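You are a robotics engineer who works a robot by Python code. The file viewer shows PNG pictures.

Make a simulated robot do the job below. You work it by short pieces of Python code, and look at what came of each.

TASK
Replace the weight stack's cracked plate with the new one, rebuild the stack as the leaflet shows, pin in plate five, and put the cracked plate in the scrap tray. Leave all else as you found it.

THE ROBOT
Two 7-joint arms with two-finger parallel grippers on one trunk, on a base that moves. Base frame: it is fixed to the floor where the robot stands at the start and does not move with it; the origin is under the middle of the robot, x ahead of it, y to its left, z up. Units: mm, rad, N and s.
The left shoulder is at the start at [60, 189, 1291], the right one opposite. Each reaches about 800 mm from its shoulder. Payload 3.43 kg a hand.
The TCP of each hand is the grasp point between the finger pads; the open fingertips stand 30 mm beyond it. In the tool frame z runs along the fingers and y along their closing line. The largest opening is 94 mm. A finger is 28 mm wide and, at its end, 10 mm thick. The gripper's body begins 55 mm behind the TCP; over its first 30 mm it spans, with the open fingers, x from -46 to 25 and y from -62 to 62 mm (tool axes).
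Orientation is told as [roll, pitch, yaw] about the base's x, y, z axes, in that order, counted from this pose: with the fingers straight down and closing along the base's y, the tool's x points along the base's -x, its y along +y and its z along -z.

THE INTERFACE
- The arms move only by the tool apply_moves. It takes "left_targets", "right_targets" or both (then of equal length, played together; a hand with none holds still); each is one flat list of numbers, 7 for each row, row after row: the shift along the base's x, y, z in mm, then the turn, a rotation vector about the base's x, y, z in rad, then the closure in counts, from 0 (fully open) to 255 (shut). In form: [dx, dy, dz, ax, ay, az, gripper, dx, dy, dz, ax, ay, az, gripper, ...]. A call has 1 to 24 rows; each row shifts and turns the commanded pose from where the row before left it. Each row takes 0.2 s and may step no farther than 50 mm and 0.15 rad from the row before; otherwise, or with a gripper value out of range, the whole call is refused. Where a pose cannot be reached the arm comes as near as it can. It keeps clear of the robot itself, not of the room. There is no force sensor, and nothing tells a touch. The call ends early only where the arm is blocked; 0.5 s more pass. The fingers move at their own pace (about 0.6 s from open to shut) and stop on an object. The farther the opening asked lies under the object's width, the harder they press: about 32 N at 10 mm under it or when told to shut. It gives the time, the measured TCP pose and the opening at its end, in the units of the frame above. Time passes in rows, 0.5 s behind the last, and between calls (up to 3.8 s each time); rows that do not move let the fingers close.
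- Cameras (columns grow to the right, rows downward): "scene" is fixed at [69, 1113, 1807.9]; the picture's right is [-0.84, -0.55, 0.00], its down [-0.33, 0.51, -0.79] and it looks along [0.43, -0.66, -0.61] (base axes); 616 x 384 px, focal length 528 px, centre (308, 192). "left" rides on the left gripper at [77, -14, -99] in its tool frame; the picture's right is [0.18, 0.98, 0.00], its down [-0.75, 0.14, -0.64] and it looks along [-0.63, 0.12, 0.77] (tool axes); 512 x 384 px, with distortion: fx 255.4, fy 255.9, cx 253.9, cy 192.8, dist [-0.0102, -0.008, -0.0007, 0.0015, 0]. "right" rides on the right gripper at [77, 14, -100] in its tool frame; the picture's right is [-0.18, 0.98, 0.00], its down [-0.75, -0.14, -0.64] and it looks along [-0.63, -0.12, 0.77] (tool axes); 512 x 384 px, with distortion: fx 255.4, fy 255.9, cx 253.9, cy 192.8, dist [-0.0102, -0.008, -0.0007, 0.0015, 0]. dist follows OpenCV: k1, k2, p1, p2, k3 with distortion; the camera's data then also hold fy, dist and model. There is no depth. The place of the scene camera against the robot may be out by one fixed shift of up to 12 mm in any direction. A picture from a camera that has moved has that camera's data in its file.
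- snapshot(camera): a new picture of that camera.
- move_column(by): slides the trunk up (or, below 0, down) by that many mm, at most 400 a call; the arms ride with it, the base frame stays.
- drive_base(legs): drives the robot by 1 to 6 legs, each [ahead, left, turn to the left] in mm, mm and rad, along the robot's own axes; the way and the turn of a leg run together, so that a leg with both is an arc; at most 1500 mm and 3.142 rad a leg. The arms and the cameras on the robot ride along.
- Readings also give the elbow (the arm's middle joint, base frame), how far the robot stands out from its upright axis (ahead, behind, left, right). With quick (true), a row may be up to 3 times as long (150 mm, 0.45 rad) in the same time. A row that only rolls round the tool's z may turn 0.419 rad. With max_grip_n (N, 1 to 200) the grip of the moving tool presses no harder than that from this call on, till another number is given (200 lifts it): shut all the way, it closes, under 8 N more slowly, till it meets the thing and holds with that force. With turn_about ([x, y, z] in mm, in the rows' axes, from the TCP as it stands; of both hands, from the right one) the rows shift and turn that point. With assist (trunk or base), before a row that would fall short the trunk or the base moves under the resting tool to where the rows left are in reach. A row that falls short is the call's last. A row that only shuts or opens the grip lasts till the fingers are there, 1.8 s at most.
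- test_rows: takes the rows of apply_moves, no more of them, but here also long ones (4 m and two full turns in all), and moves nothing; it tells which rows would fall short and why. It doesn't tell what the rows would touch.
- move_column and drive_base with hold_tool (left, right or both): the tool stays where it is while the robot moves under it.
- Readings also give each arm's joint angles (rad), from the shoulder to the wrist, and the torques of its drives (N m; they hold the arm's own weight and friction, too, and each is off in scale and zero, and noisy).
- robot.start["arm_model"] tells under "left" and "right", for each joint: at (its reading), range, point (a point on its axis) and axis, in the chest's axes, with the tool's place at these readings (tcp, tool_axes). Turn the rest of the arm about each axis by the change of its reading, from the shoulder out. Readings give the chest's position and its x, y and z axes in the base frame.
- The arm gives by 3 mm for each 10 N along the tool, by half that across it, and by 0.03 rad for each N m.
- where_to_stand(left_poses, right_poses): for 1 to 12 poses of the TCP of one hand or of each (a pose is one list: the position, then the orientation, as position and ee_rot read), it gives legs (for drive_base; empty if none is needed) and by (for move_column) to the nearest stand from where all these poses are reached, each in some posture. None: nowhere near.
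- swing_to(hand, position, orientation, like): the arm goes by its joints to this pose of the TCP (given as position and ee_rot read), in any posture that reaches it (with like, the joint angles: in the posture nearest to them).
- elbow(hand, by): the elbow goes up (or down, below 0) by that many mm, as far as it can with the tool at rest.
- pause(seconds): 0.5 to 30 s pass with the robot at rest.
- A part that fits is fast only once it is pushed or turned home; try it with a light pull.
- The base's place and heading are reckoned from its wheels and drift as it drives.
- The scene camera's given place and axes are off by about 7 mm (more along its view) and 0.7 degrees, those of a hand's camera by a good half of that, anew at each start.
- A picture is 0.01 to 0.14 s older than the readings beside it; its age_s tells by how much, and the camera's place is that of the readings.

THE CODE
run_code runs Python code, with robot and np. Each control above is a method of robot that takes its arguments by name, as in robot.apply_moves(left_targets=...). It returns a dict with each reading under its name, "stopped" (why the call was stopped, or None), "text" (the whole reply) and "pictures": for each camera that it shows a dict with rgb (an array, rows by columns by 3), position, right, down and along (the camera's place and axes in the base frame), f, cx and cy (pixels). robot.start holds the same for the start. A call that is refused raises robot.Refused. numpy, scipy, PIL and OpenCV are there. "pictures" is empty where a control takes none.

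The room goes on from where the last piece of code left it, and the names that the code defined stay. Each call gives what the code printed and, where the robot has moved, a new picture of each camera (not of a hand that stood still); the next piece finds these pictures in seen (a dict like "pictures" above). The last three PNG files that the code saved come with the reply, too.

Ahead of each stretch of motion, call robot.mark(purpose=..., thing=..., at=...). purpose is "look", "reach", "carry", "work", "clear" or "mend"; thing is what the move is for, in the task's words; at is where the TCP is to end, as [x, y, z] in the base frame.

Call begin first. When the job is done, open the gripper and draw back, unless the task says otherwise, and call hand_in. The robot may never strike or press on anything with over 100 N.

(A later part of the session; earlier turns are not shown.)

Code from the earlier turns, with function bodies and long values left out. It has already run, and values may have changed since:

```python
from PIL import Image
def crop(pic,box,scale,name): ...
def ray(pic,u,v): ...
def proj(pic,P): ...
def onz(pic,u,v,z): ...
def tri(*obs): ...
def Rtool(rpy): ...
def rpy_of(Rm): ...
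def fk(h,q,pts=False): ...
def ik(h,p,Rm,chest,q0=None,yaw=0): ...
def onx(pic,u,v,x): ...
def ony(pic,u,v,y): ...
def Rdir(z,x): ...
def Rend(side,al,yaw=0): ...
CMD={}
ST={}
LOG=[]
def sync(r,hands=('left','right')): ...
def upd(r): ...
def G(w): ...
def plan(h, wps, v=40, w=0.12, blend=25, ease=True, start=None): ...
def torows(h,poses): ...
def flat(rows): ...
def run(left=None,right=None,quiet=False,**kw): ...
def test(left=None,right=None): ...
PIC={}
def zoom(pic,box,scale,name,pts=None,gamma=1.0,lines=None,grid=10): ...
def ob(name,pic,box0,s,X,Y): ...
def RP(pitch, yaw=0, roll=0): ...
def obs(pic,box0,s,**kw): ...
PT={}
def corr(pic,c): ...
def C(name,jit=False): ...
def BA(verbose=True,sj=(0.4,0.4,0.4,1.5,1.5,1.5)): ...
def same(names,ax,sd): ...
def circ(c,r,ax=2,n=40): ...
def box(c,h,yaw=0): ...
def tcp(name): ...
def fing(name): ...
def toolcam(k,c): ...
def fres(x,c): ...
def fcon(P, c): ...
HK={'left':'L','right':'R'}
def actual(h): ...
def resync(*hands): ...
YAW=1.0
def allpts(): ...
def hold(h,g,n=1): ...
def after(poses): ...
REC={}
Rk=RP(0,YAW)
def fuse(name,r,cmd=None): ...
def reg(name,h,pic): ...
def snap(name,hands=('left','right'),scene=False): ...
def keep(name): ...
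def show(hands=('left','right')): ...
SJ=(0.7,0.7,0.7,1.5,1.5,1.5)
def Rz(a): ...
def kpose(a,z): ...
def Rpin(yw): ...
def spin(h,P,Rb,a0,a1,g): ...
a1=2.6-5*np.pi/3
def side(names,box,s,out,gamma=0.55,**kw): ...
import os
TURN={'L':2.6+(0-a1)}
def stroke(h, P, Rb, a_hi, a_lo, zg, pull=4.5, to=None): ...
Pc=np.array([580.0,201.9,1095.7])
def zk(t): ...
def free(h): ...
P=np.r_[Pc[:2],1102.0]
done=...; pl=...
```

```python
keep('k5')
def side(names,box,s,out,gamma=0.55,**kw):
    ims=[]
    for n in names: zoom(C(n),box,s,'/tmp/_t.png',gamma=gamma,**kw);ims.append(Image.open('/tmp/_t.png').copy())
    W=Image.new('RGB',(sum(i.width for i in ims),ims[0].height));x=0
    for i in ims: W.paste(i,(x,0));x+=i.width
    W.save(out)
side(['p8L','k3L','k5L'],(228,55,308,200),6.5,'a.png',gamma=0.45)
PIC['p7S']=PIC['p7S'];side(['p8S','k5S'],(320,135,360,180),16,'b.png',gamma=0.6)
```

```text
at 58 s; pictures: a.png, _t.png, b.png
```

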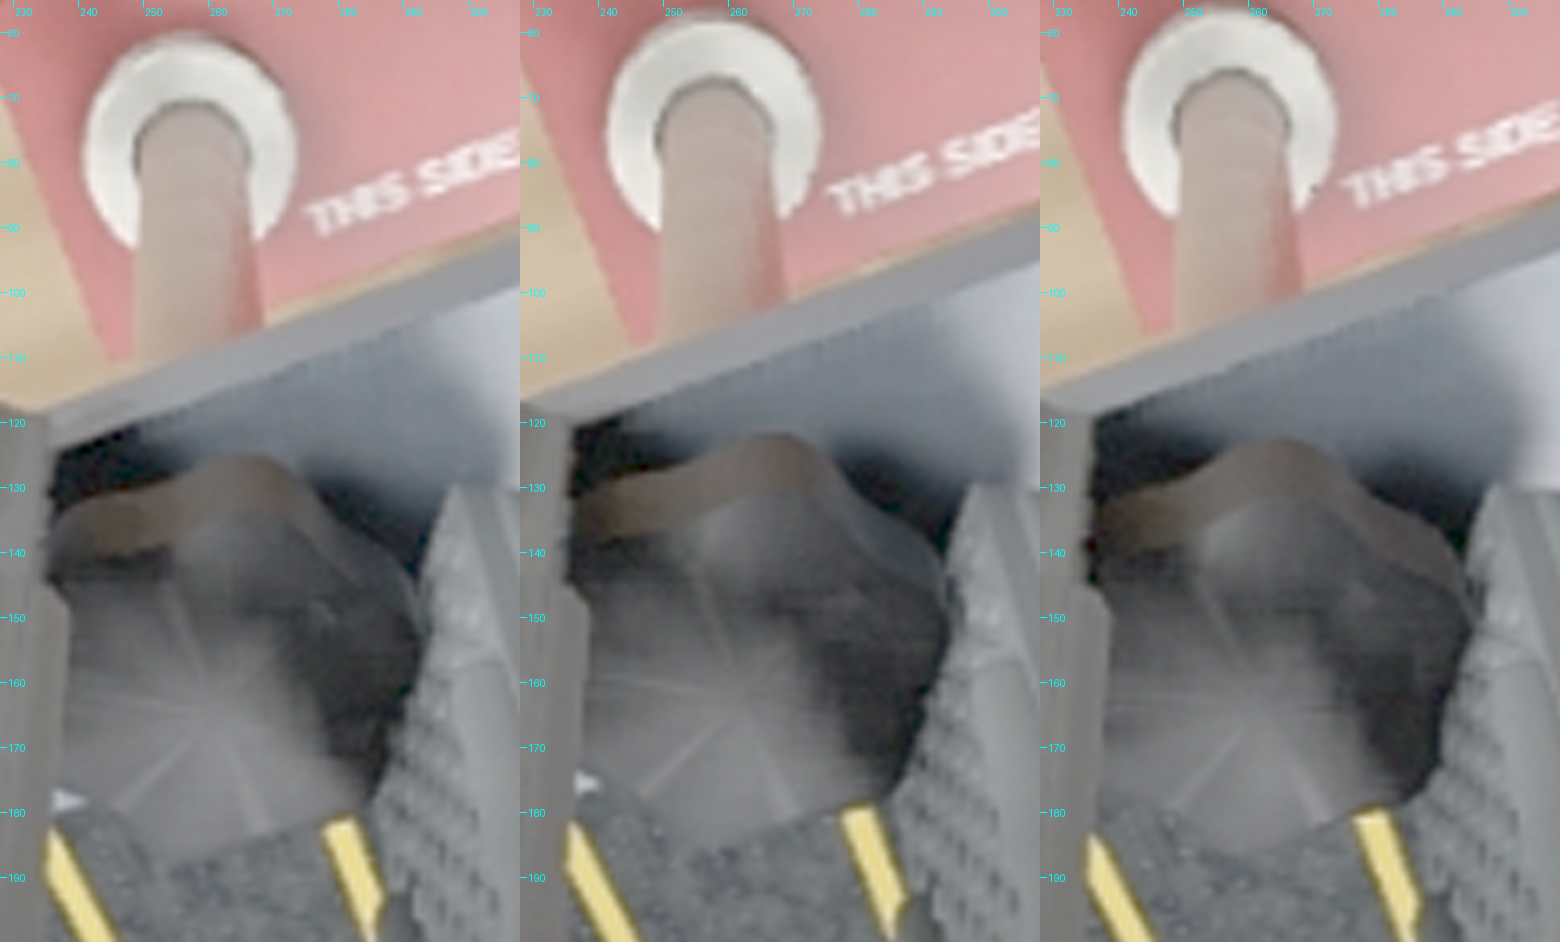

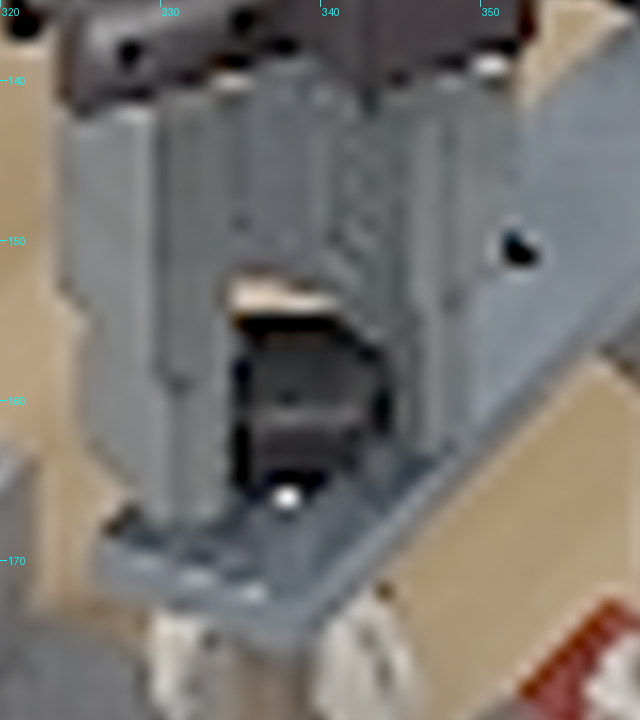

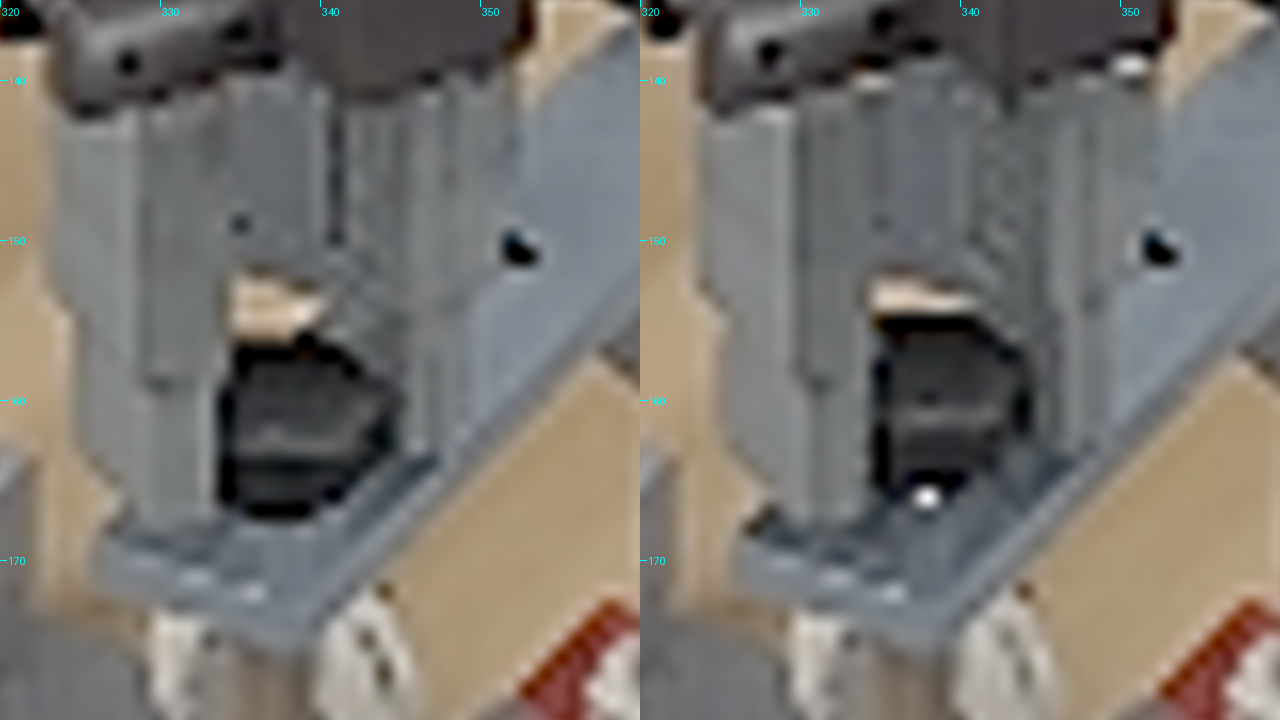

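```python
def zoomim(pic,box,scale,**kw):
    import io;b=io.BytesIO();b.name='x.png';zoom(pic,box,scale,b,**kw);b.seek(0);return Image.open(b).convert('RGB')
def side(names,box,s,out,gamma=0.55,**kw):
    ims=[zoomim(C(n),box,s,gamma=gamma,**kw) for n in names]
    W=Image.new('RGB',(sum(i.width for i in ims),ims[0].height));x=0
    for i in ims: W.paste(i,(x,0));x+=i.width
    W.save(out)
Pc=np.array([580.3,201.6,0])
for i in range(3):
    pl=stroke('left',Pc,Rk,2.6,a1,zk(TURN['L'])-0.5,pull=5)
    r=run(left=pl[:19],quiet=True);r=run(left=pl[19:],quiet=True);TURN['L']+=2.6-a1
    done=free('left')
    if done: break
print(done)
```

```text
turn 28.78 z 1102.9 err [-0.1  1.4  0. ] [-0.48, -13.6, -8.88, -3.27, -0.1, -0.05, 0.0] 32.2 chest z 1309.0
True
at 66 s; pictures: scene, left
```

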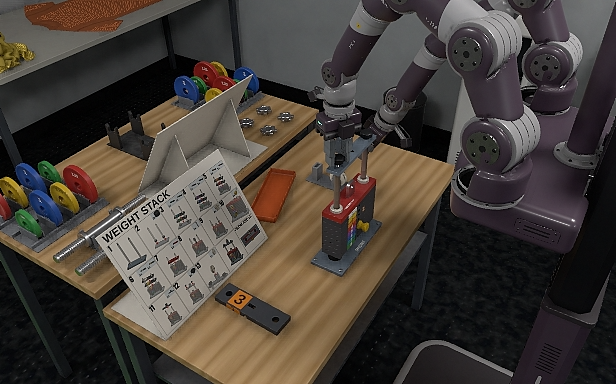

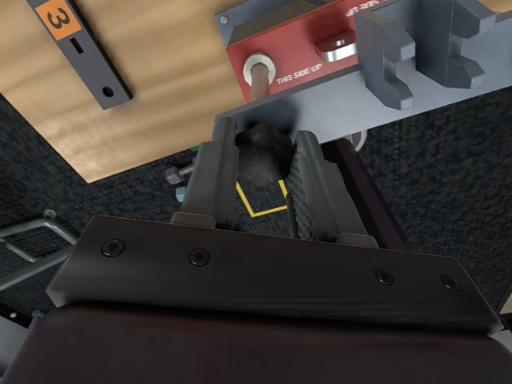

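```python
keep('k6')
ZT=741.5
PkL=np.array([650,345,ZT+33.6])
c0=CMD['left'][0]
pl=plan('left',[(c0+[0,0,24],)],v=14,ease=False)
pl+=plan('left',[([600,330,1125],Rz(1.75)@Rk),([650,345,960],Rz(0.75)@Rk),(PkL+[0,0,25],Rk)],v=45,w=0.14,blend=50,start=after(pl))
KR=np.array([582.0,51.7]);aR0=-2*np.pi/3;aR1=np.pi
PR=np.r_[KR,1093.5]
pr=plan('right',[([610,-110,1090],Rz(-0.75)@RP(8,YAW),G(50)),([590,-50,1150],Rz(-1.4)@Rk),(PR+[0,0,35],Rz(aR0)@Rk),(PR,)],v=40,w=0.14,blend=30)
print(len(pl),len(pr))
test(left=pl,right=pr)
robot.mark(purpose='carry',thing='left knob',at=list(PkL))
r=run(left=pl,right=pr)
```

```text
22 18
right hand would fall short: row 7, 8, 9, 10, 11, 15, 16 (row 7: joint 5 at its end (1 is at the shoulder); short by 4.0 mm and 0.017 rad; another posture of the arm reaches the last pose; with assist the robot looks for a place from which the rows are in reach)
!! clock: 69.3
left_position: [594.9, 295.0, 1127.2]
left_ee_rot: [0.003, -0.001, 2.009]
left_grip_width: 32.2
left_joint angles: [0.019, 0.375, 0.476, 1.689, 0.0, 0.6, 1.99]
left_joint torques: [0.08, -12.94, -8.85, -4.06, -0.02, 0.04, 0.0]
left_elbow: [411.9, 292.3, 1538.0]
right_position: [605.0, -102.4, 1094.1]
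right_ee_rot: [0.002, -0.133, -0.797]
right_grip_width: 50.1
right_joint angles: [-0.017, 0.822, -0.246, 2.152, 2.847, -0.332, -2.053]
right_joint torques: [0.42, -14.97, -7.92, -3.52, -0.01, 0.07, 0.03]
right_elbow: [442.4, -85.1, 1531.0]
right hand out of reach, approached as far as the arm can: row 7 (row 7: joint 5 at its end (1 is at the shoulder); short by 4.0 mm and 0.017 rad)
left joints allow a turn about the tool's z of: [4.887, -0.873]
right joints allow a turn about the tool's z of: [5.061, -0.873]
trunk travel left (down, up): [-882.0, 108.0]
robot x, y, heading: [150.8, 100.4, 0.002]
stands out: [514.0, 249.0, 256.0, 256.0]
chest position: [154.5, 98.3, 1309.0]
chest axes: [[1.0, 0.0008, -0.002], [-0.0008, 1.0, 0.0], [0.002, 0.0, 1.0]]
left cmd [650.  345.  800.1] err [-55.7 -49.3 326.6] mrad [   3.    2. 1992.] w 32.2
   q [0.019, 0.375, 0.476, 1.689, 0.0, 0.6, 1.99] tau [0.08, -12.94, -8.85, -4.06, -0.02, 0.04, 0.0]
right cmd [ 582.    51.7 1093.5] err [  23.8 -153.5    0.6] mrad [-141.  -21. 1279.] w 50.1
   q [-0.017, 0.822, -0.246, 2.152, 2.847, -0.332, -2.053] tau [0.42, -14.97, -7.92, -3.52, -0.01, 0.07, 0.03]
stopped None t 69.3 chest [154.5, 98.3, 1309.0]
at 69 s; pictures: scene, right, left
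```

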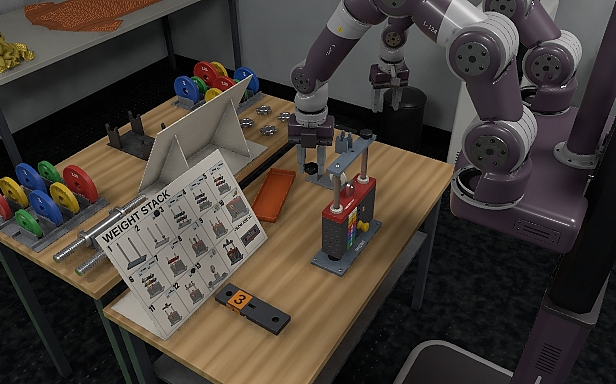

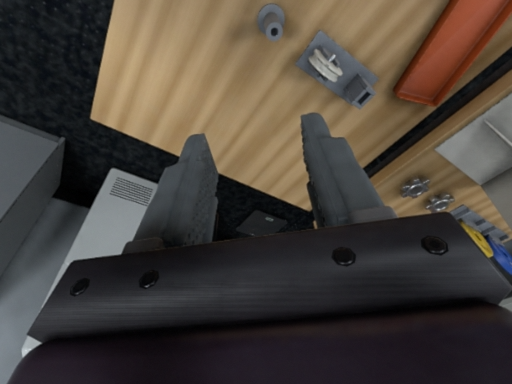

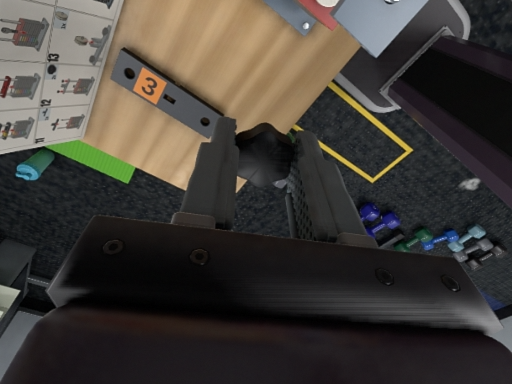

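```python
CMD['left']=list(pl[6]);CMD['right']=list(pr[6]);show()
def ok(left=None,right=None):
    pl={h:list(p) for h,p in(('left',left),('right',right)) if p}
    n=max(len(p) for p in pl.values())
    for h in pl:
        pl[h]+=[pl[h][-1]]*(n-len(pl[h]))
        if n>24: pl[h]=[pl[h][i] for i in np.linspace(0,n-1,24).round().astype(int)]
    r=robot.test_rows(**{h+'_targets':flat(torows(h,pl[h])) for h in pl})
    good=r['text'].strip().startswith('every row is in reach')
    if not good: print('TEST:',r['text'])
    return good
import re
def run(left=None,right=None,quiet=False,check=True,**kw):
    if check and not ok(left,right): raise RuntimeError('rows not in reach; nothing moved')
    pl={h:list(p) for h,p in(('left',left),('right',right)) if p}
    n=max(len(p) for p in pl.values())
    for h in pl: pl[h]+=[pl[h][-1]]*(n-len(pl[h]))
    k=int(np.ceil(n/24));m=int(np.ceil(n/k))
    for i in range(0,n,m):
        r=robot.apply_moves(**{h+'_targets':flat(torows(h,pl[h][i:i+m])) for h in pl},**kw)
        upd(r);LOG.append(r)
        bad=r['stopped'] or 'short' in r['text'] or 'out of reach' in r['text']
        mm=re.search(r'row (\d+)',r['text']) if bad else None
        j=int(mm.group(1))-1 if mm else -1
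        for h in pl: CMD[h]=list(pl[h][i:i+m][j])
        if bad:
            print('!!',r['text']);raise RuntimeError('call ended early')
    if not quiet: show(tuple(pl))
    return r
ch=np.array(ST['chest position'])
Pt=PR+[0,0,50];Rt=Rz(aR0)@Rk
qt,e=ik('right',Pt,Rt,ch,q0=[-0.37,0.35,0.35,1.85,0,0.6,2.45]);print(qt,e)
q0=np.array(ST['right_joint angles'])
for s in np.linspace(0,1,11):
    p_,R_=fk('right',q0+(qt-q0)*s);p_=p_+ch
    print(round(s,1),p_.round(0),'tips',[(p_+R_@[0,y,30]).round(0).tolist() for y in(-35,35)],'cam',(p_+R_@[88,15,-108]).round(0))
```

```text
left cmd [ 594.6  295.1 1125.5] err [-0.4  0.6  1.2] mrad [-0.  3. 11.] w 32.2
   q [0.019, 0.375, 0.476, 1.689, 0.0, 0.6, 1.99] tau [0.08, -12.94, -8.85, -4.06, -0.02, 0.04, 0.0]
right cmd [ 607.5 -102.2 1097.6] err [-1.7  0.5 -3.4] mrad [-10.  -5.  20.] w 50.1
   q [-0.017, 0.822, -0.246, 2.152, 2.847, -0.332, -2.053] tau [0.42, -14.97, -7.92, -3.52, -0.01, 0.07, 0.03]
stopped None t 69.3 chest [154.5, 98.3, 1309.0]
[-0.37  0.45  0.32  1.73 -0.    0.65  2.45] 0.0001363020087810724
0.0 [ 606. -104. 1095.] tips [[583.0, -131.0, 1065.0], [634.0, -82.0, 1066.0]] cam [ 545.  -21. 1190.]
0.1 [ 639.  -95. 1106.] tips [[618.0, -119.0, 1073.0], [674.0, -77.0, 1082.0]] cam [ 575.   -4. 1191.]
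0.2 [ 667.  -72. 1119.] tips [[649.0, -92.0, 1081.0], [707.0, -57.0, 1101.0]] cam [ 600.   19. 1202.]
0.3 [ 685.  -40. 1132.] tips [[670.0, -52.0, 1090.0], [728.0, -26.0, 1120.0]] cam [ 618.   45. 1221.]
0.4 [ 691.   -2. 1142.] tips [[677.0, -7.0, 1098.0], [735.0, 10.0, 1133.0]] cam [ 627.   71. 1242.]
0.5 [ 684.   34. 1148.] tips [[667.0, 37.0, 1105.0], [728.0, 45.0, 1139.0]] cam [ 630.   94. 1262.]
0.6 [ 666.   63. 1150.] tips [[644.0, 72.0, 1110.0], [709.0, 73.0, 1137.0]] cam [ 629.  112. 1276.]
0.7 [ 641.   80. 1148.] tips [[614.0, 93.0, 1113.0], [682.0, 87.0, 1129.0]] cam [ 629.  125. 1280.]
0.8 [ 615.   83. 1145.] tips [[584.0, 98.0, 1113.0], [653.0, 86.0, 1119.0]] cam [ 629.  132. 1275.]
0.9 [ 594.   73. 1142.] tips [[562.0, 89.0, 1113.0], [628.0, 67.0, 1112.0]] cam [ 632.  132. 1263.]
1.0 [ 582.   52. 1144.] tips [[551.0, 69.0, 1113.0], [613.0, 35.0, 1114.0]] cam [ 638.  121. 1252.]
at 69 s; pictures: none, as the robot has not moved
```

```python
Pt=np.array([585,-15,1165.])
qt,e=ik('right',Pt,Rt,ch,q0=qt);print(qt,e)
print([(fk('right',q0+(qt-q0)*s)[0]+ch).round(0).tolist() for s in np.linspace(0,1,6)])
robot.mark(purpose='mend',thing='right knob',at=list(Pt))
r=robot.swing_to(hand='right',position=list(Pt),orientation=list(rpy_of(Rt)),like=list(qt));upd(r)
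CMD['right']=[Pt.copy(),Rt,G(50)];show()
pl=plan('left',[([650,345,960],Rz(0.8)@Rk),(PkL+[0,0,25],Rk)],v=45,w=0.14,blend=50)
pr=plan('right',[(PR+[0,0,40],Rt),(PR,)],v=22,w=0.14,blend=25)
robot.mark(purpose='carry',thing='left knob',at=list(PkL))
r=run(left=pl,right=pr)
```

```text
[-0.2   0.37  0.31  1.79 -0.    0.67  2.28] 0.00021352431648163174
[[606.0, -104.0, 1095.0], [666.0, -87.0, 1124.0], [692.0, -33.0, 1152.0], [671.0, 18.0, 1164.0], [622.0, 28.0, 1163.0], [585.0, -15.0, 1165.0]]
left cmd [ 594.6  295.1 1125.5] err [-0.3  1.   1.4] mrad [1. 4. 2.] w 32.2
   q [0.019, 0.393, 0.41, 1.731, 0.0, 0.609, 1.981] tau [-0.29, -13.86, -9.57, -4.07, -0.12, 0.24, 0.02]
right cmd [ 585.  -15. 1165.] err [-0.2  0.1 -0.7] mrad [-1. -1. -2.] w 50.1
   q [-0.199, 0.744, -0.466, 2.203, -0.003, 0.658, 2.281] tau [0.07, -14.44, -7.72, -5.0, -0.02, 0.19, 0.04]
stopped None t 73.7 chest [154.4, 98.9, 1302.9]
left cmd [650.  345.  800.1] err [-0.3  0.9  0.5] mrad [3. 1. 5.] w 32.2
   q [0.127, 1.457, 0.372, 0.915, -0.009, 0.398, -0.098] tau [0.28, -17.11, -8.51, -3.27, 0.04, 0.1, -0.06]
right cmd [ 582.    51.7 1093.5] err [ 0.7 -0.5  1.5] mrad [-2. -2. -2.] w 50.1
   q [-0.367, 0.895, -0.387, 2.124, -0.005, 0.506, 2.449] tau [0.25, -15.14, -8.09, -4.5, 0.06, -0.03, -0.06]
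stopped None t 77.5 chest [155.5, 99.9, 1299.0]
at 77 s; pictures: scene, right, left
```

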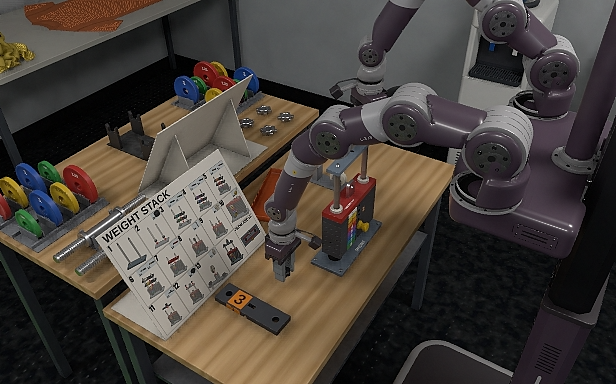

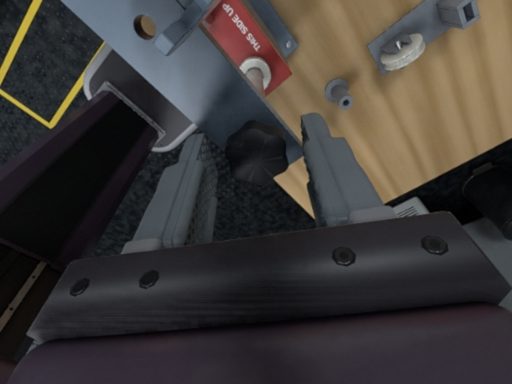

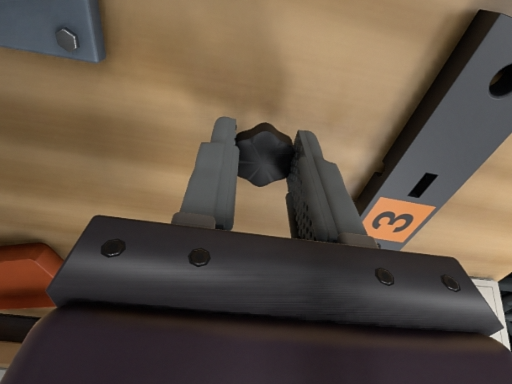

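```python
keep('p9')
zoom(C('p9R'),(110,0,370,200),5.5,'a.png',pts=allpts(),gamma=0.55)
zoom(C('p9L'),(340,0,512,260),5.5,'b.png',pts=allpts(),gamma=0.6)
W=Image.new('RGB',(1460,700));W.paste(zoomim(C('p9L'),(0,0,130,100),6,pts=allpts(),gamma=0.7),(0,0));W.paste(zoomim(C('p9R'),(355,0,490,100),5,pts=allpts(),gamma=0.7),(785,0));W.save('c.png')
```

```text
at 77 s; pictures: a.png, b.png, c.png
```

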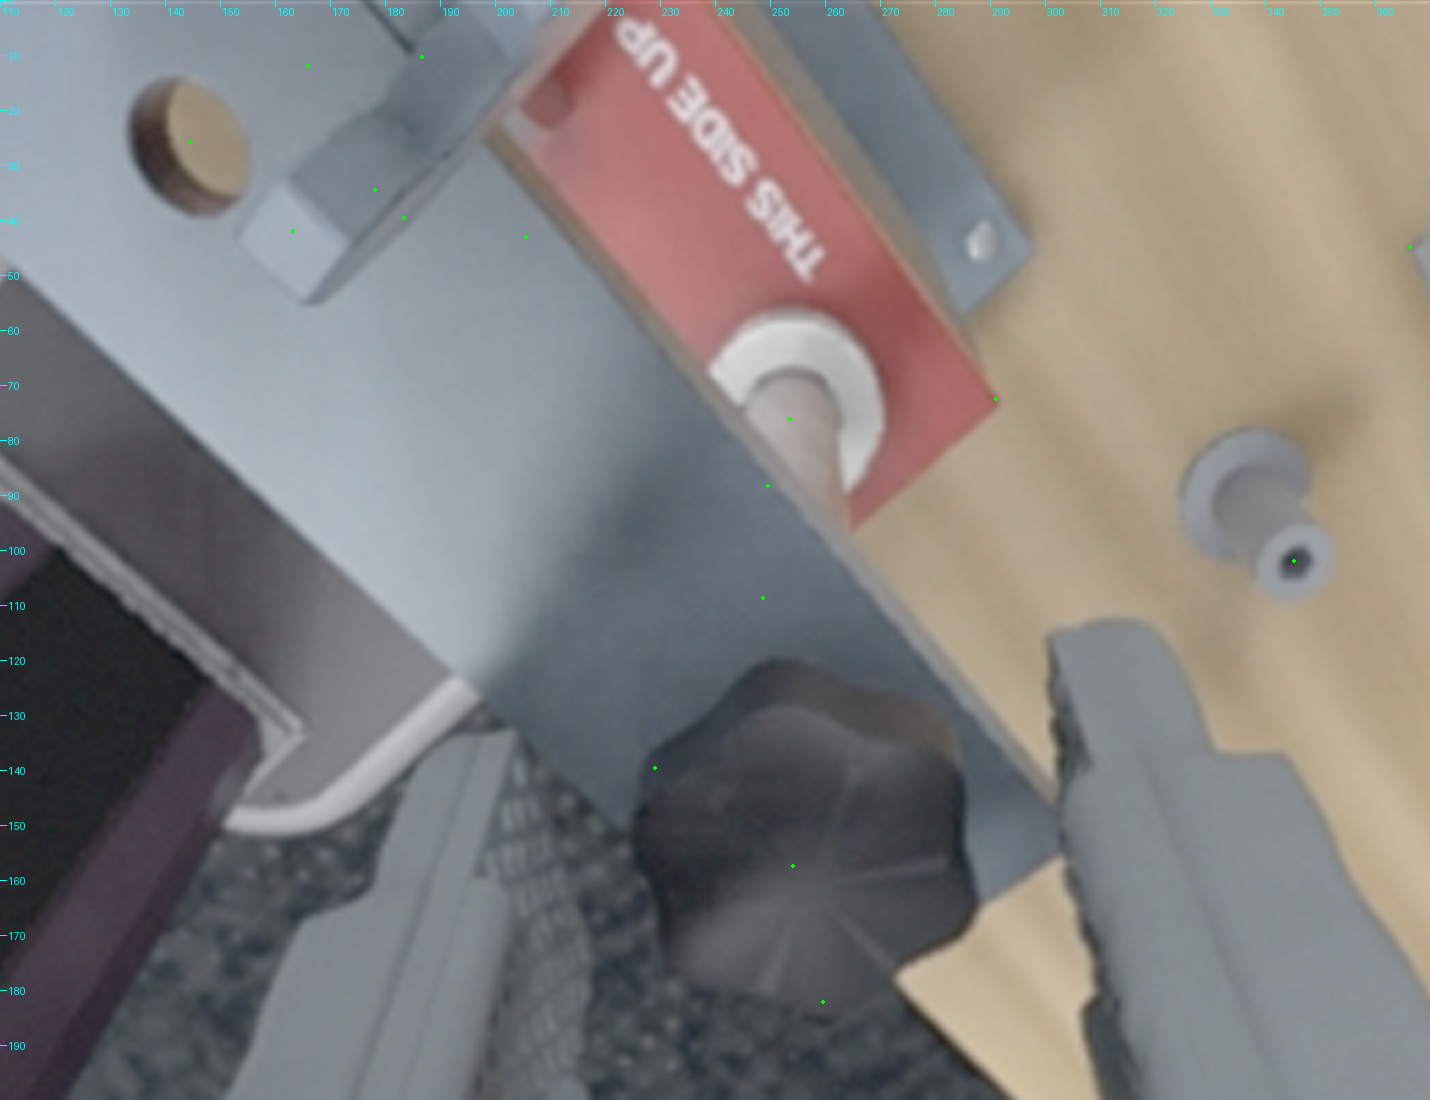

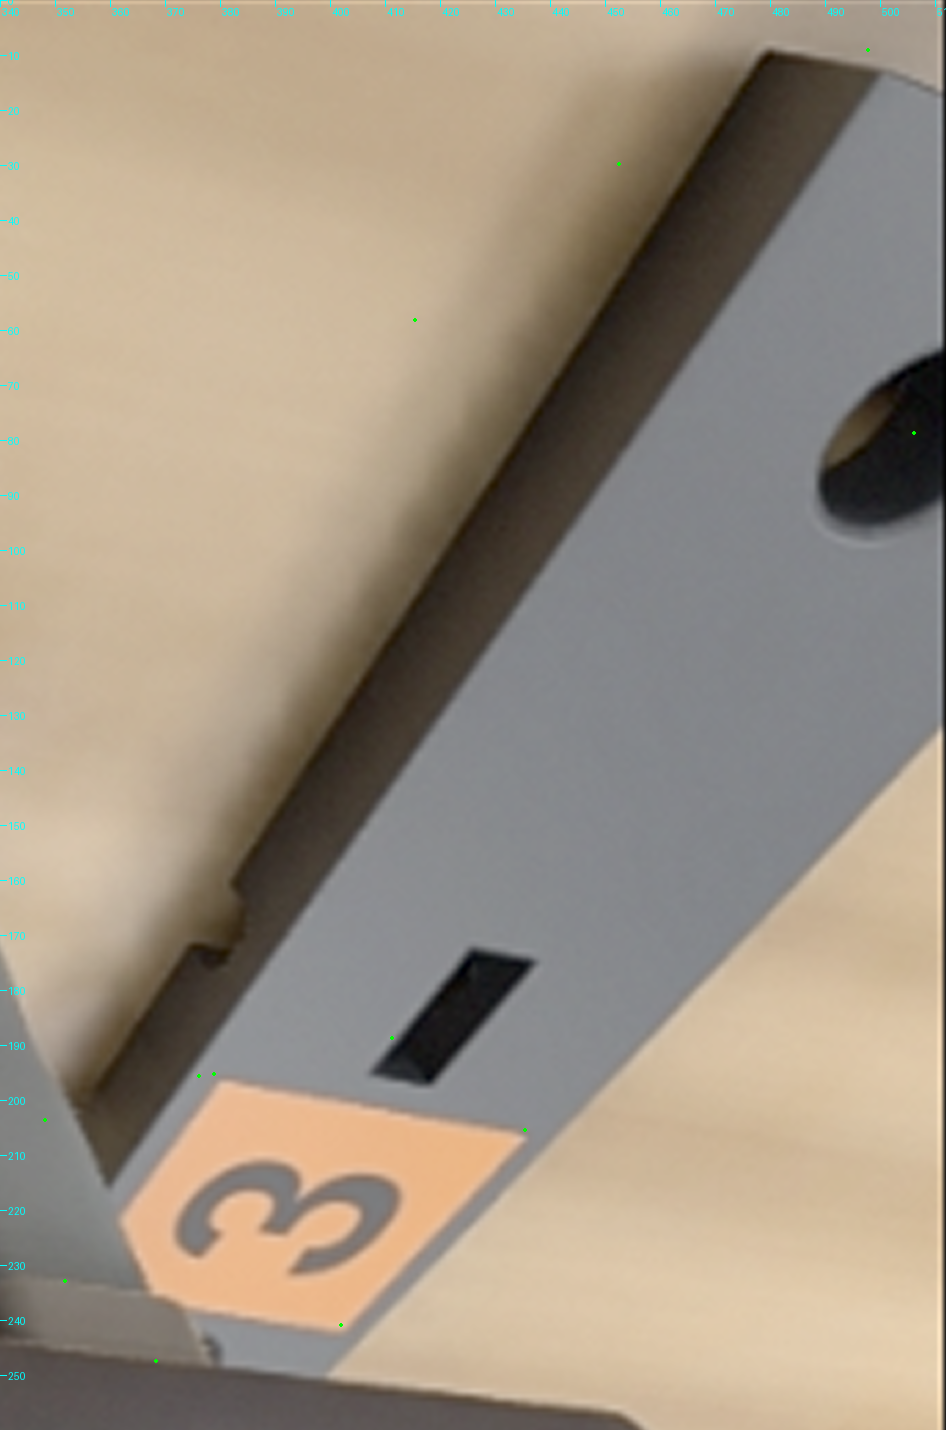

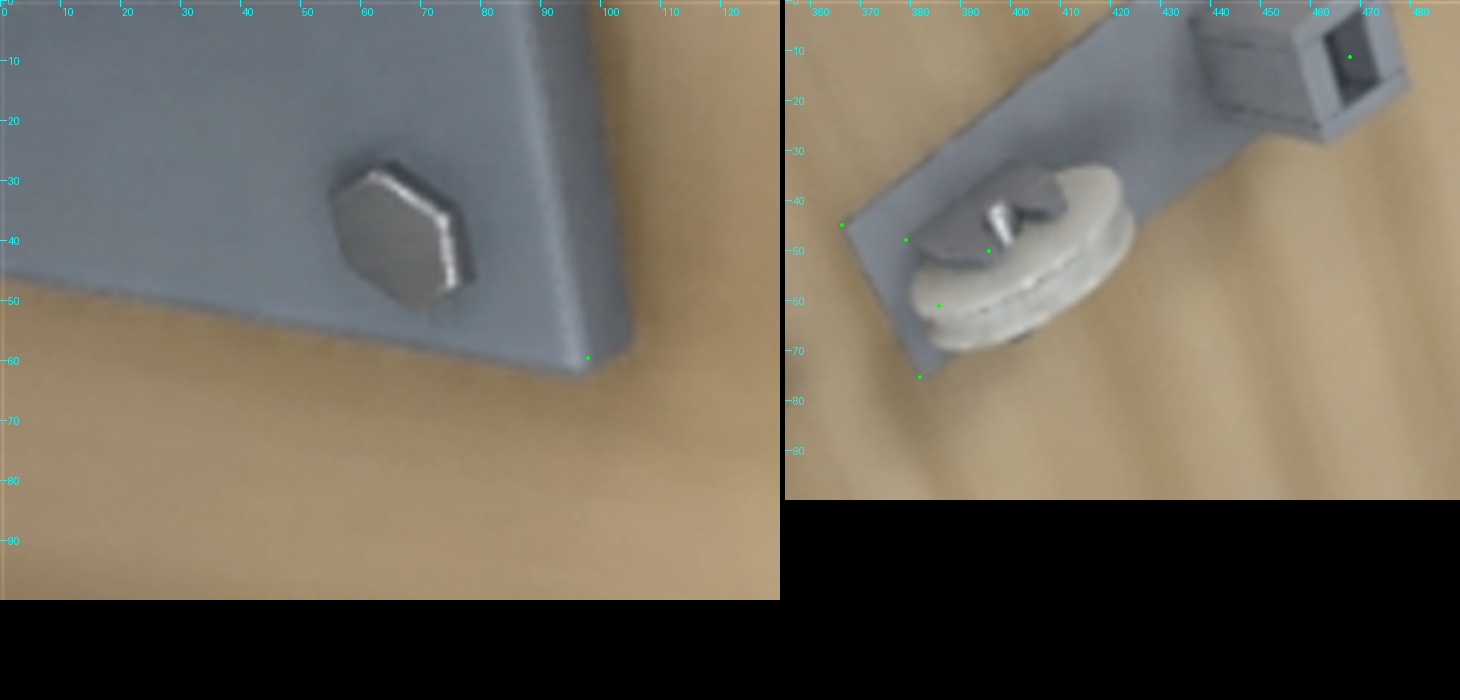

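```python
obs('p9R',(110,0),5.5,barHole=(189,146),hornFR=(295,243),bushR=(792,415),redBR=(999,405),baseBR=(1036,253),tubeTop=(1296,562),knobR=(810,884))
obs('p9R',(355,0),5,stNL=(842-785,228),stNR=(926-785,379),sock=(1352-785,58))
obs('p9L',(340,0),5.5,nc1=(882,71),nl1=(220,1080),nl2=(527,1136),nl3=(343,1333))
obs('p9L',(0,0),6,baseBL=(583,376))
obs('k1L',(0,0),2.8,baseFL=(594,124),redBL=(722,77),redFL=(621,222),bushL=(724,211),baseBR=(1016,277),tubeTop=(1154,397),stNL=(1194,246))
BA(['base','red','bush','knob','bar','tube','sock','n','lab','crack','pin'],SJ);print(fcon.x)
c=C('p9L',1)
def vert(c,u,v,P):
    o,d=ray(c,u,v);t=(P[:2]-o[:2])@d[:2]/(d[:2]@d[:2]);return o+d*t
print(vert(c,340+765/5.5,49/5.5,PT['nc1']),vert(c,634/6,350/6,PT['baseBL']))
print('slot',[onz(c,340+X/5.5,Y/5.5,PT['nl1'][2]).round(1) for X,Y in((471,947),(540,961),(431,1086),(368,1074))])
print('groove',[onz(c,340+X/5.5,Y/5.5,PT['nc1'][2]-16).round(1) for X,Y in((231,885),(190,944))])
print(tcp('p9R')[0],tcp('p9L')[0])
```

```text
L [-5.39  3.29  3.35 -9.34  2.73  3.77] +- [0.37 0.8  0.83 1.03 1.2  1.14]
R [-1.81  3.86  5.67 -0.58  4.32  7.38] +- [0.36 0.82 0.81 1.06 1.21 1.11]
S [-0.01 12.26  8.08 -6.46 -2.69  7.04] +- [3.57 3.93 2.48 2.78 2.57 1.36]
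k1L rms 0.2 [ 0.35  0.32  0.05 -0.83  0.4   0.41] []
p0S rms 0.39  [('nl4', array([-1.6, -0. ]))]
p1L rms 0.42 [-0.45  0.33  0.07 -0.12 -0.31 -0.9 ] [('redFL', array([-2.1,  0.5]))]
p1R rms 0.4 [-0.3   0.36 -0.56  0.63 -0.07 -1.13] [('barFR', array([-0.2,  1.7]))]
p2L rms 0.16 [-0.1   0.35  0.32 -0.37  0.01 -0.  ] []
p2R rms 0.29 [-0.26  0.26 -0.12  0.02 -0.31  1.08] []
p3L rms 0.36 [ 0.21  0.75 -0.14 -0.09 -0.08  0.52] []
p3R rms 0.23 [ 0.15 -0.27  0.32 -0.39 -0.11  0.04] []
p4R rms 0.28 [-0.01 -0.41 -0.47  0.34  0.19  0.29] []
p5L rms 0.25 [-0.18  0.35 -0.37 -0.2  -0.72  0.46] []
p5R rms 0.18 [ 0.48  0.29  0.08 -0.28  0.57  0.27] []
p6R rms 0.14 [ 0.32  0.14  0.06 -0.2   0.28 -0.01] []
p8L rms 0.3 [-0.28  0.23  0.56 -0.52  0.76  0.3 ] []
p8R rms 0.17 [-0.29 -0.18  0.05  0.16 -0.31 -0.22] []
p9L rms 0.18 [-0.26 -0.74  0.03  0.08 -0.05  0.13] []
p9R rms 0.47 [-0.43 -1.19  0.84  0.57  0.23  0.23] [('knobR', array([-1., -1.]))]
baseFR [534.5   2.1 751.9] [0.8 0.9 1.6]
baseFL [530.7 249.6 752.1] [0.5 0.6 1.6]
baseBL [628.4 251.8 752.3] [0.5 0.6 1.5]
redFR [555.4  26.8 920.7] [0.5 0.7 1.4]
redFL [551.5 225.9 921.1] [0.4 0.4 1.3]
redBR [611.8  27.5 921.1] [0.5 0.6 1.3]
bushR [583.   51.1 930.2] [0.4 0.5 1.3]
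bushL [580.2 201.6 930. ] [0.4 0.4 1.3]
tubeTop [645.3 -97.3 800.9] [0.6 0.6 1.5]
crack [553.2  99.  865.7] [0.6 0.7 2. ]
knobL [ 580.5  201.7 1078.3] [0.4 0.3 1.1]
barHole [ 581.7  126.4 1060.3] [0.3 0.3 1.1]
lab1R [552.6 141.6 904.5] [0.6 0.5 2.2]
lab1L [552.  186.9 902.5] [0.6 0.5 2.2]
pinEnd [526.4 126.1 831. ] [0.7 0.8 2.6]
baseBR [632.5   2.9 751.5] [0.7 1.  2.8]
knobR [ 582.3   51.2 1077.5] [0.4 0.4 1.1]
barFR [ 565.7   26.1 1060. ] [0.5 0.5 1.2]
barFL [ 563.3  226.7 1059.1] [0.4 0.4 1.2]
sock [825.1 -94.  796.1] [1.  0.8 1.6]
nHn [590.8 468.8 757.5] [0.7 0.8 1.5]
nHf [740.  465.6 757.6] [0.9 0.8 1.5]
nl1 [680.9 442.8 757.6] [0.7 0.7 1.4]
nl2 [682.  491.5 757.3] [0.7 0.8 1.4]
nl3 [725.7 490.3 757.7] [0.7 0.8 1.4]
nl4 [724.2 441.6 758. ] [0.7 0.7 1.4]
nc1 [565.3 440.4 757.5] [0.5 0.7 1.4]
nc2 [566.2 497.7 757.4] [0.7 0.8 1.5]
nc3 [764.4 494.1 757.6] [1.  0.9 1.5]
nc4 [763.1 437.9 757.7] [0.9 0.8 1.5]
redBL [608.8 227.2 921.1] [0.4 0.4 1.3]
[-0.66 13.42 -0.16  1.49 29.67]
[565.3  440.4  742.59] [628.55 251.92 742.54]
slot [array([654.2, 462.4, 757.6]), array([654.3, 472.5, 757.6]), array([675.9, 471.8, 757.6]), array([675.7, 462. , 757.6])]
groove [array([660.3, 439.7, 741.5]), array([670.3, 439.1, 741.5])]
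[ 582.66   51.2  1094.98] [649.69 345.9  800.63]
at 77 s; pictures: none, as the robot has not moved
```

```python
ZT=742.6
PkL=np.array([650,345,ZT+32.8])
pl=plan('left',[(PkL,)],v=9)
PR=np.array([582.0,51.6,1093.0]);Rt=Rz(aR0)@Rk
pr=[(PR,Rt,G(30)),(PR,Rt,255),(PR,Rt,255),(PR+[0,0,2.5],Rt,255)]+spin('right',PR+[0,0,2.5],Rk,aR0,aR0+0.5,255)
robot.mark(purpose='work',thing='right knob',at=list(PR))
r=run(left=pl,right=pr);snap('k7')
```

```text
left cmd [650.  345.  775.4] err [-0.4  0.9  1. ] mrad [ 3. -0.  7.] w 32.2
   q [0.129, 1.56, 0.335, 0.829, -0.007, 0.412, -0.098] tau [0.23, -17.15, -8.22, -2.89, -0.03, 0.17, -0.04]
right cmd [ 582.    51.6 1095.5] err [ 0.8  0.6 -0.8] mrad [-1. -3.  0.] w 32.4
   q [-0.368, 0.881, -0.365, 2.115, -0.007, 0.503, 1.951] tau [-0.38, -16.47, -8.4, -4.01, 0.2, 0.56, -0.04]
stopped None t 79.9 chest [155.7, 100.3, 1297.7]
at 80 s; pictures: scene, right, left
```

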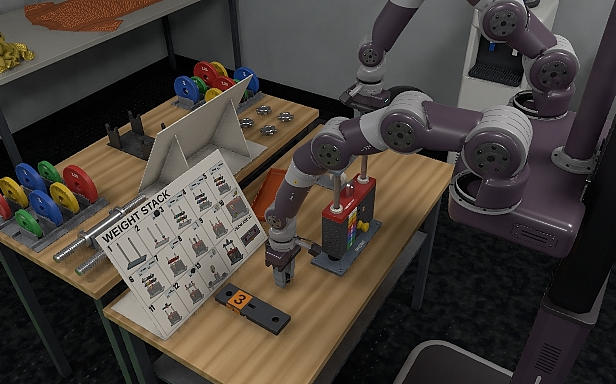

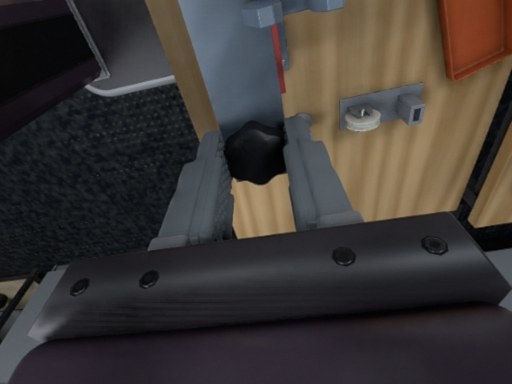

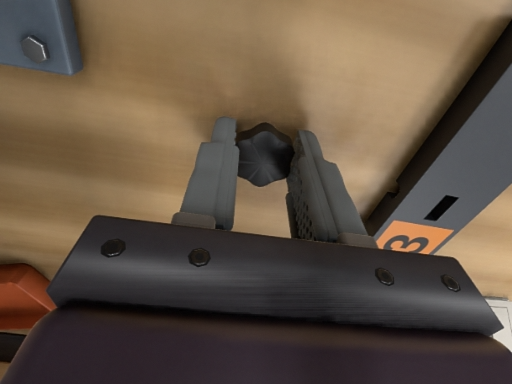

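```python
PkL=PkL+[0,0,-2]
PR=np.array([582.3,51.8,1093.5])
r=run(left=[(PkL+[0,0,1],Rk,255),(PkL,Rk,255)],right=[(PR+[0,0,3.5],Rz(aR0+0.55)@Rk,255)]+spin('right',PR+[0,0,3.5],Rk,aR0+0.55,aR1,255));snap('k8')
TURN['R']=aR1-aR0
```

```text
left cmd [650.  345.  773.4] err [0.  1.  0.7] mrad [3. 2. 7.] w 32.2
   q [0.129, 1.574, 0.328, 0.817, -0.007, 0.419, -0.099] tau [-0.04, -17.27, -8.22, -3.47, 0.0, 0.12, 0.0]
right cmd [ 582.3   51.8 1097. ] err [ 0.9 -1.5 -1.5] mrad [-3.  1.  2.] w 32.4
   q [-0.367, 0.789, -0.18, 2.021, -0.005, 0.51, -2.787] tau [-0.67, -18.47, -9.82, -5.45, 0.19, 0.04, -0.05]
stopped None t 83.2 chest [155.6, 100.1, 1297.7]
at 83 s; pictures: scene, right
```

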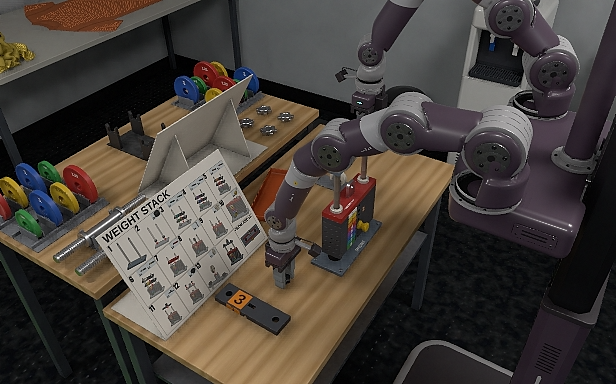

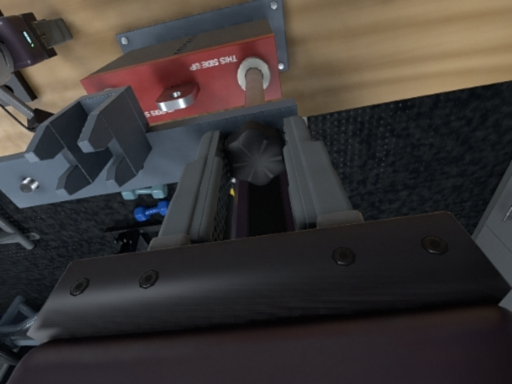

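```python
PkL=PkL+[0,0,-1.6]
def zkR(t): return 1093.2+1.25*t/(2*np.pi)
PR=np.array([582.5,51.6,0])
pr=stroke('right',PR,Rk,aR1,aR0,zkR(TURN['R']),pull=3.5)
r=run(left=[(PkL,Rk,255)],right=pr[:19]);snap('k9')
```

```text
left cmd [650.  345.  771.8] err [-0.5  0.7  2. ] mrad [2. 1. 6.] w 32.2
   q [0.129, 1.581, 0.325, 0.812, -0.005, 0.422, -0.101] tau [0.24, -15.99, -7.12, -2.76, -0.07, 0.04, 0.03]
right cmd [ 582.5   51.6 1094.2] err [ 0.9 -0.7 -0.1] mrad [ 1.  3. -3.] w 32.4
   q [-0.363, 0.71, -0.017, 1.936, 0.003, 0.513, 2.442] tau [-0.03, -15.15, -8.52, -3.49, 0.1, 0.25, 0.04]
stopped None t 87.8 chest [153.1, 99.8, 1298.1]
at 88 s; pictures: scene, right
```

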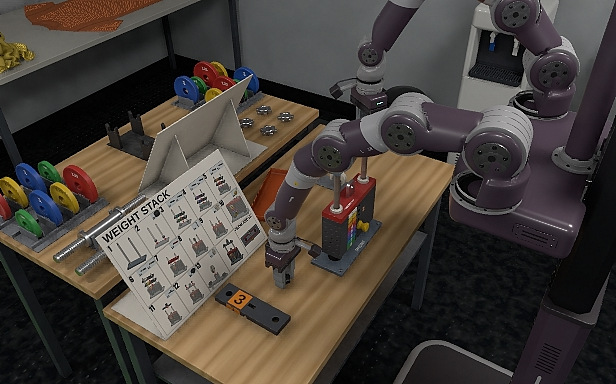

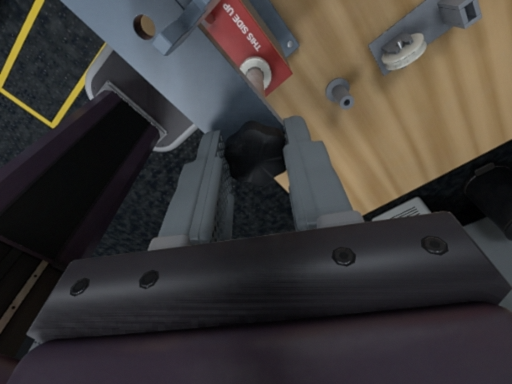

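```python
REC['knobLtab']=[PkL+[0,0,1.0],Rk,255]
pl=[(PkL+[0,0,0.8],Rk,G(40)),(PkL+[0,0,0.8],Rk,G(52)),(PkL+[0,0,0.8],Rk,G(52))]
pl+=plan('left',[(PkL+[0,0,30],),([630,345,880],)],v=25,start=after(pl))
robot.mark(purpose='work',thing='right knob',at=[582.5,51.6,1098])
r=run(left=pl,right=pr[19:],quiet=True);TURN['R']+=aR1-aR0;free('right');snap('k10')
for i in range(3):
    pr=stroke('right',PR,Rk,aR1,aR0,zkR(TURN['R']),pull=3.5 if i<2 else 4.5)
    r=run(right=pr[:19],quiet=True);r=run(right=pr[19:],quiet=True);TURN['R']+=aR1-aR0
    free('right')
```

```text
turn 10.47 z 1096.0 err [ 1.  -0.6 -1.7] [-0.4, -18.66, -11.03, -5.8, 0.25, -0.23, -0.1] 32.4 chest z 1299.2
  turn 15.71 z 1096.5 err [ 1.4  0.3 -2.3] [-0.92, -18.92, -11.45, -5.42, 0.34, 0.5, -0.1] 32.4 chest z 1302.7
  turn 20.94 z 1097.0 err [ 1.   0.1 -2.8] [-0.19, -18.36, -11.43, -5.35, 0.13, -0.02, 0.02] 32.4 chest z 1309.6
  turn 26.18 z 1102.1 err [0.6 0.4 0.3] [0.06, -15.14, -9.47, -4.2, 0.04, -0.24, -0.02] 32.4 chest z 1308.7
at 116 s; pictures: scene, right, left
```

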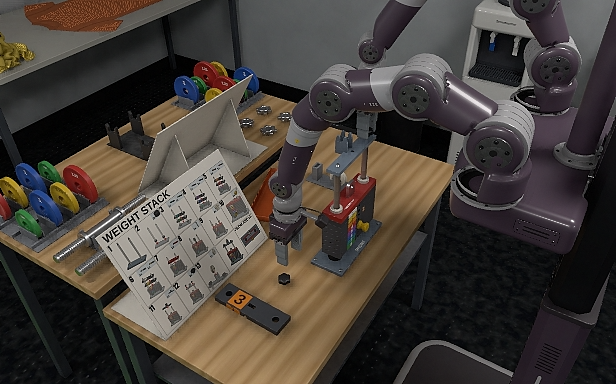

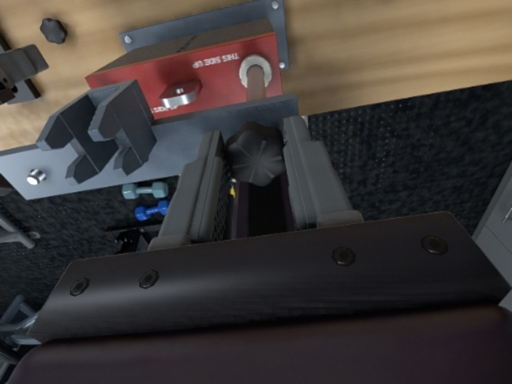

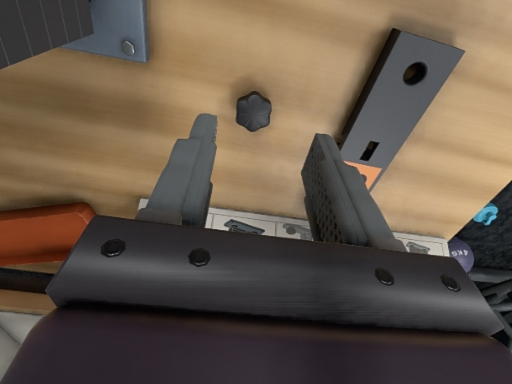

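```python
keep('k11')
PkR=np.array([650,-240,773.3]);RkR=Rz(np.pi/2)@Rk
c0=CMD['right'][0]
pr=plan('right',[(c0+[0,0,24],)],v=14,ease=False)
pr+=plan('right',[([600,-100,1125],Rz(2.55)@Rk),([650,-240,950],Rz(1.9)@Rk),(PkR+[0,0,22],RkR)],v=45,w=0.14,blend=50,start=after(pr))
pr+=plan('right',[(PkR,)],v=8,start=after(pr))
robot.mark(purpose='carry',thing='right knob',at=list(PkR))
r=run(right=pr)
zoom(C('k11L'),(0,0,160,80),8,'a.png',gamma=0.5,pts=allpts())
zoom(C('k11R'),(0,60,220,220),6,'b.png',gamma=0.6,pts=allpts())
```

```text
right cmd [ 650.  -240.   773.3] err [ 1.6 -0.6 -0.2] mrad [-1.  4. -2.] w 32.4
   q [0.333, 1.703, 0.232, 0.66, 0.0, 0.548, -1.918] tau [-0.01, -17.69, -8.83, -4.26, 0.02, -0.2, 0.04]
stopped None t 120.6 chest [153.9, 98.4, 1302.2]
at 121 s; pictures: scene, right, a.png, b.png
```

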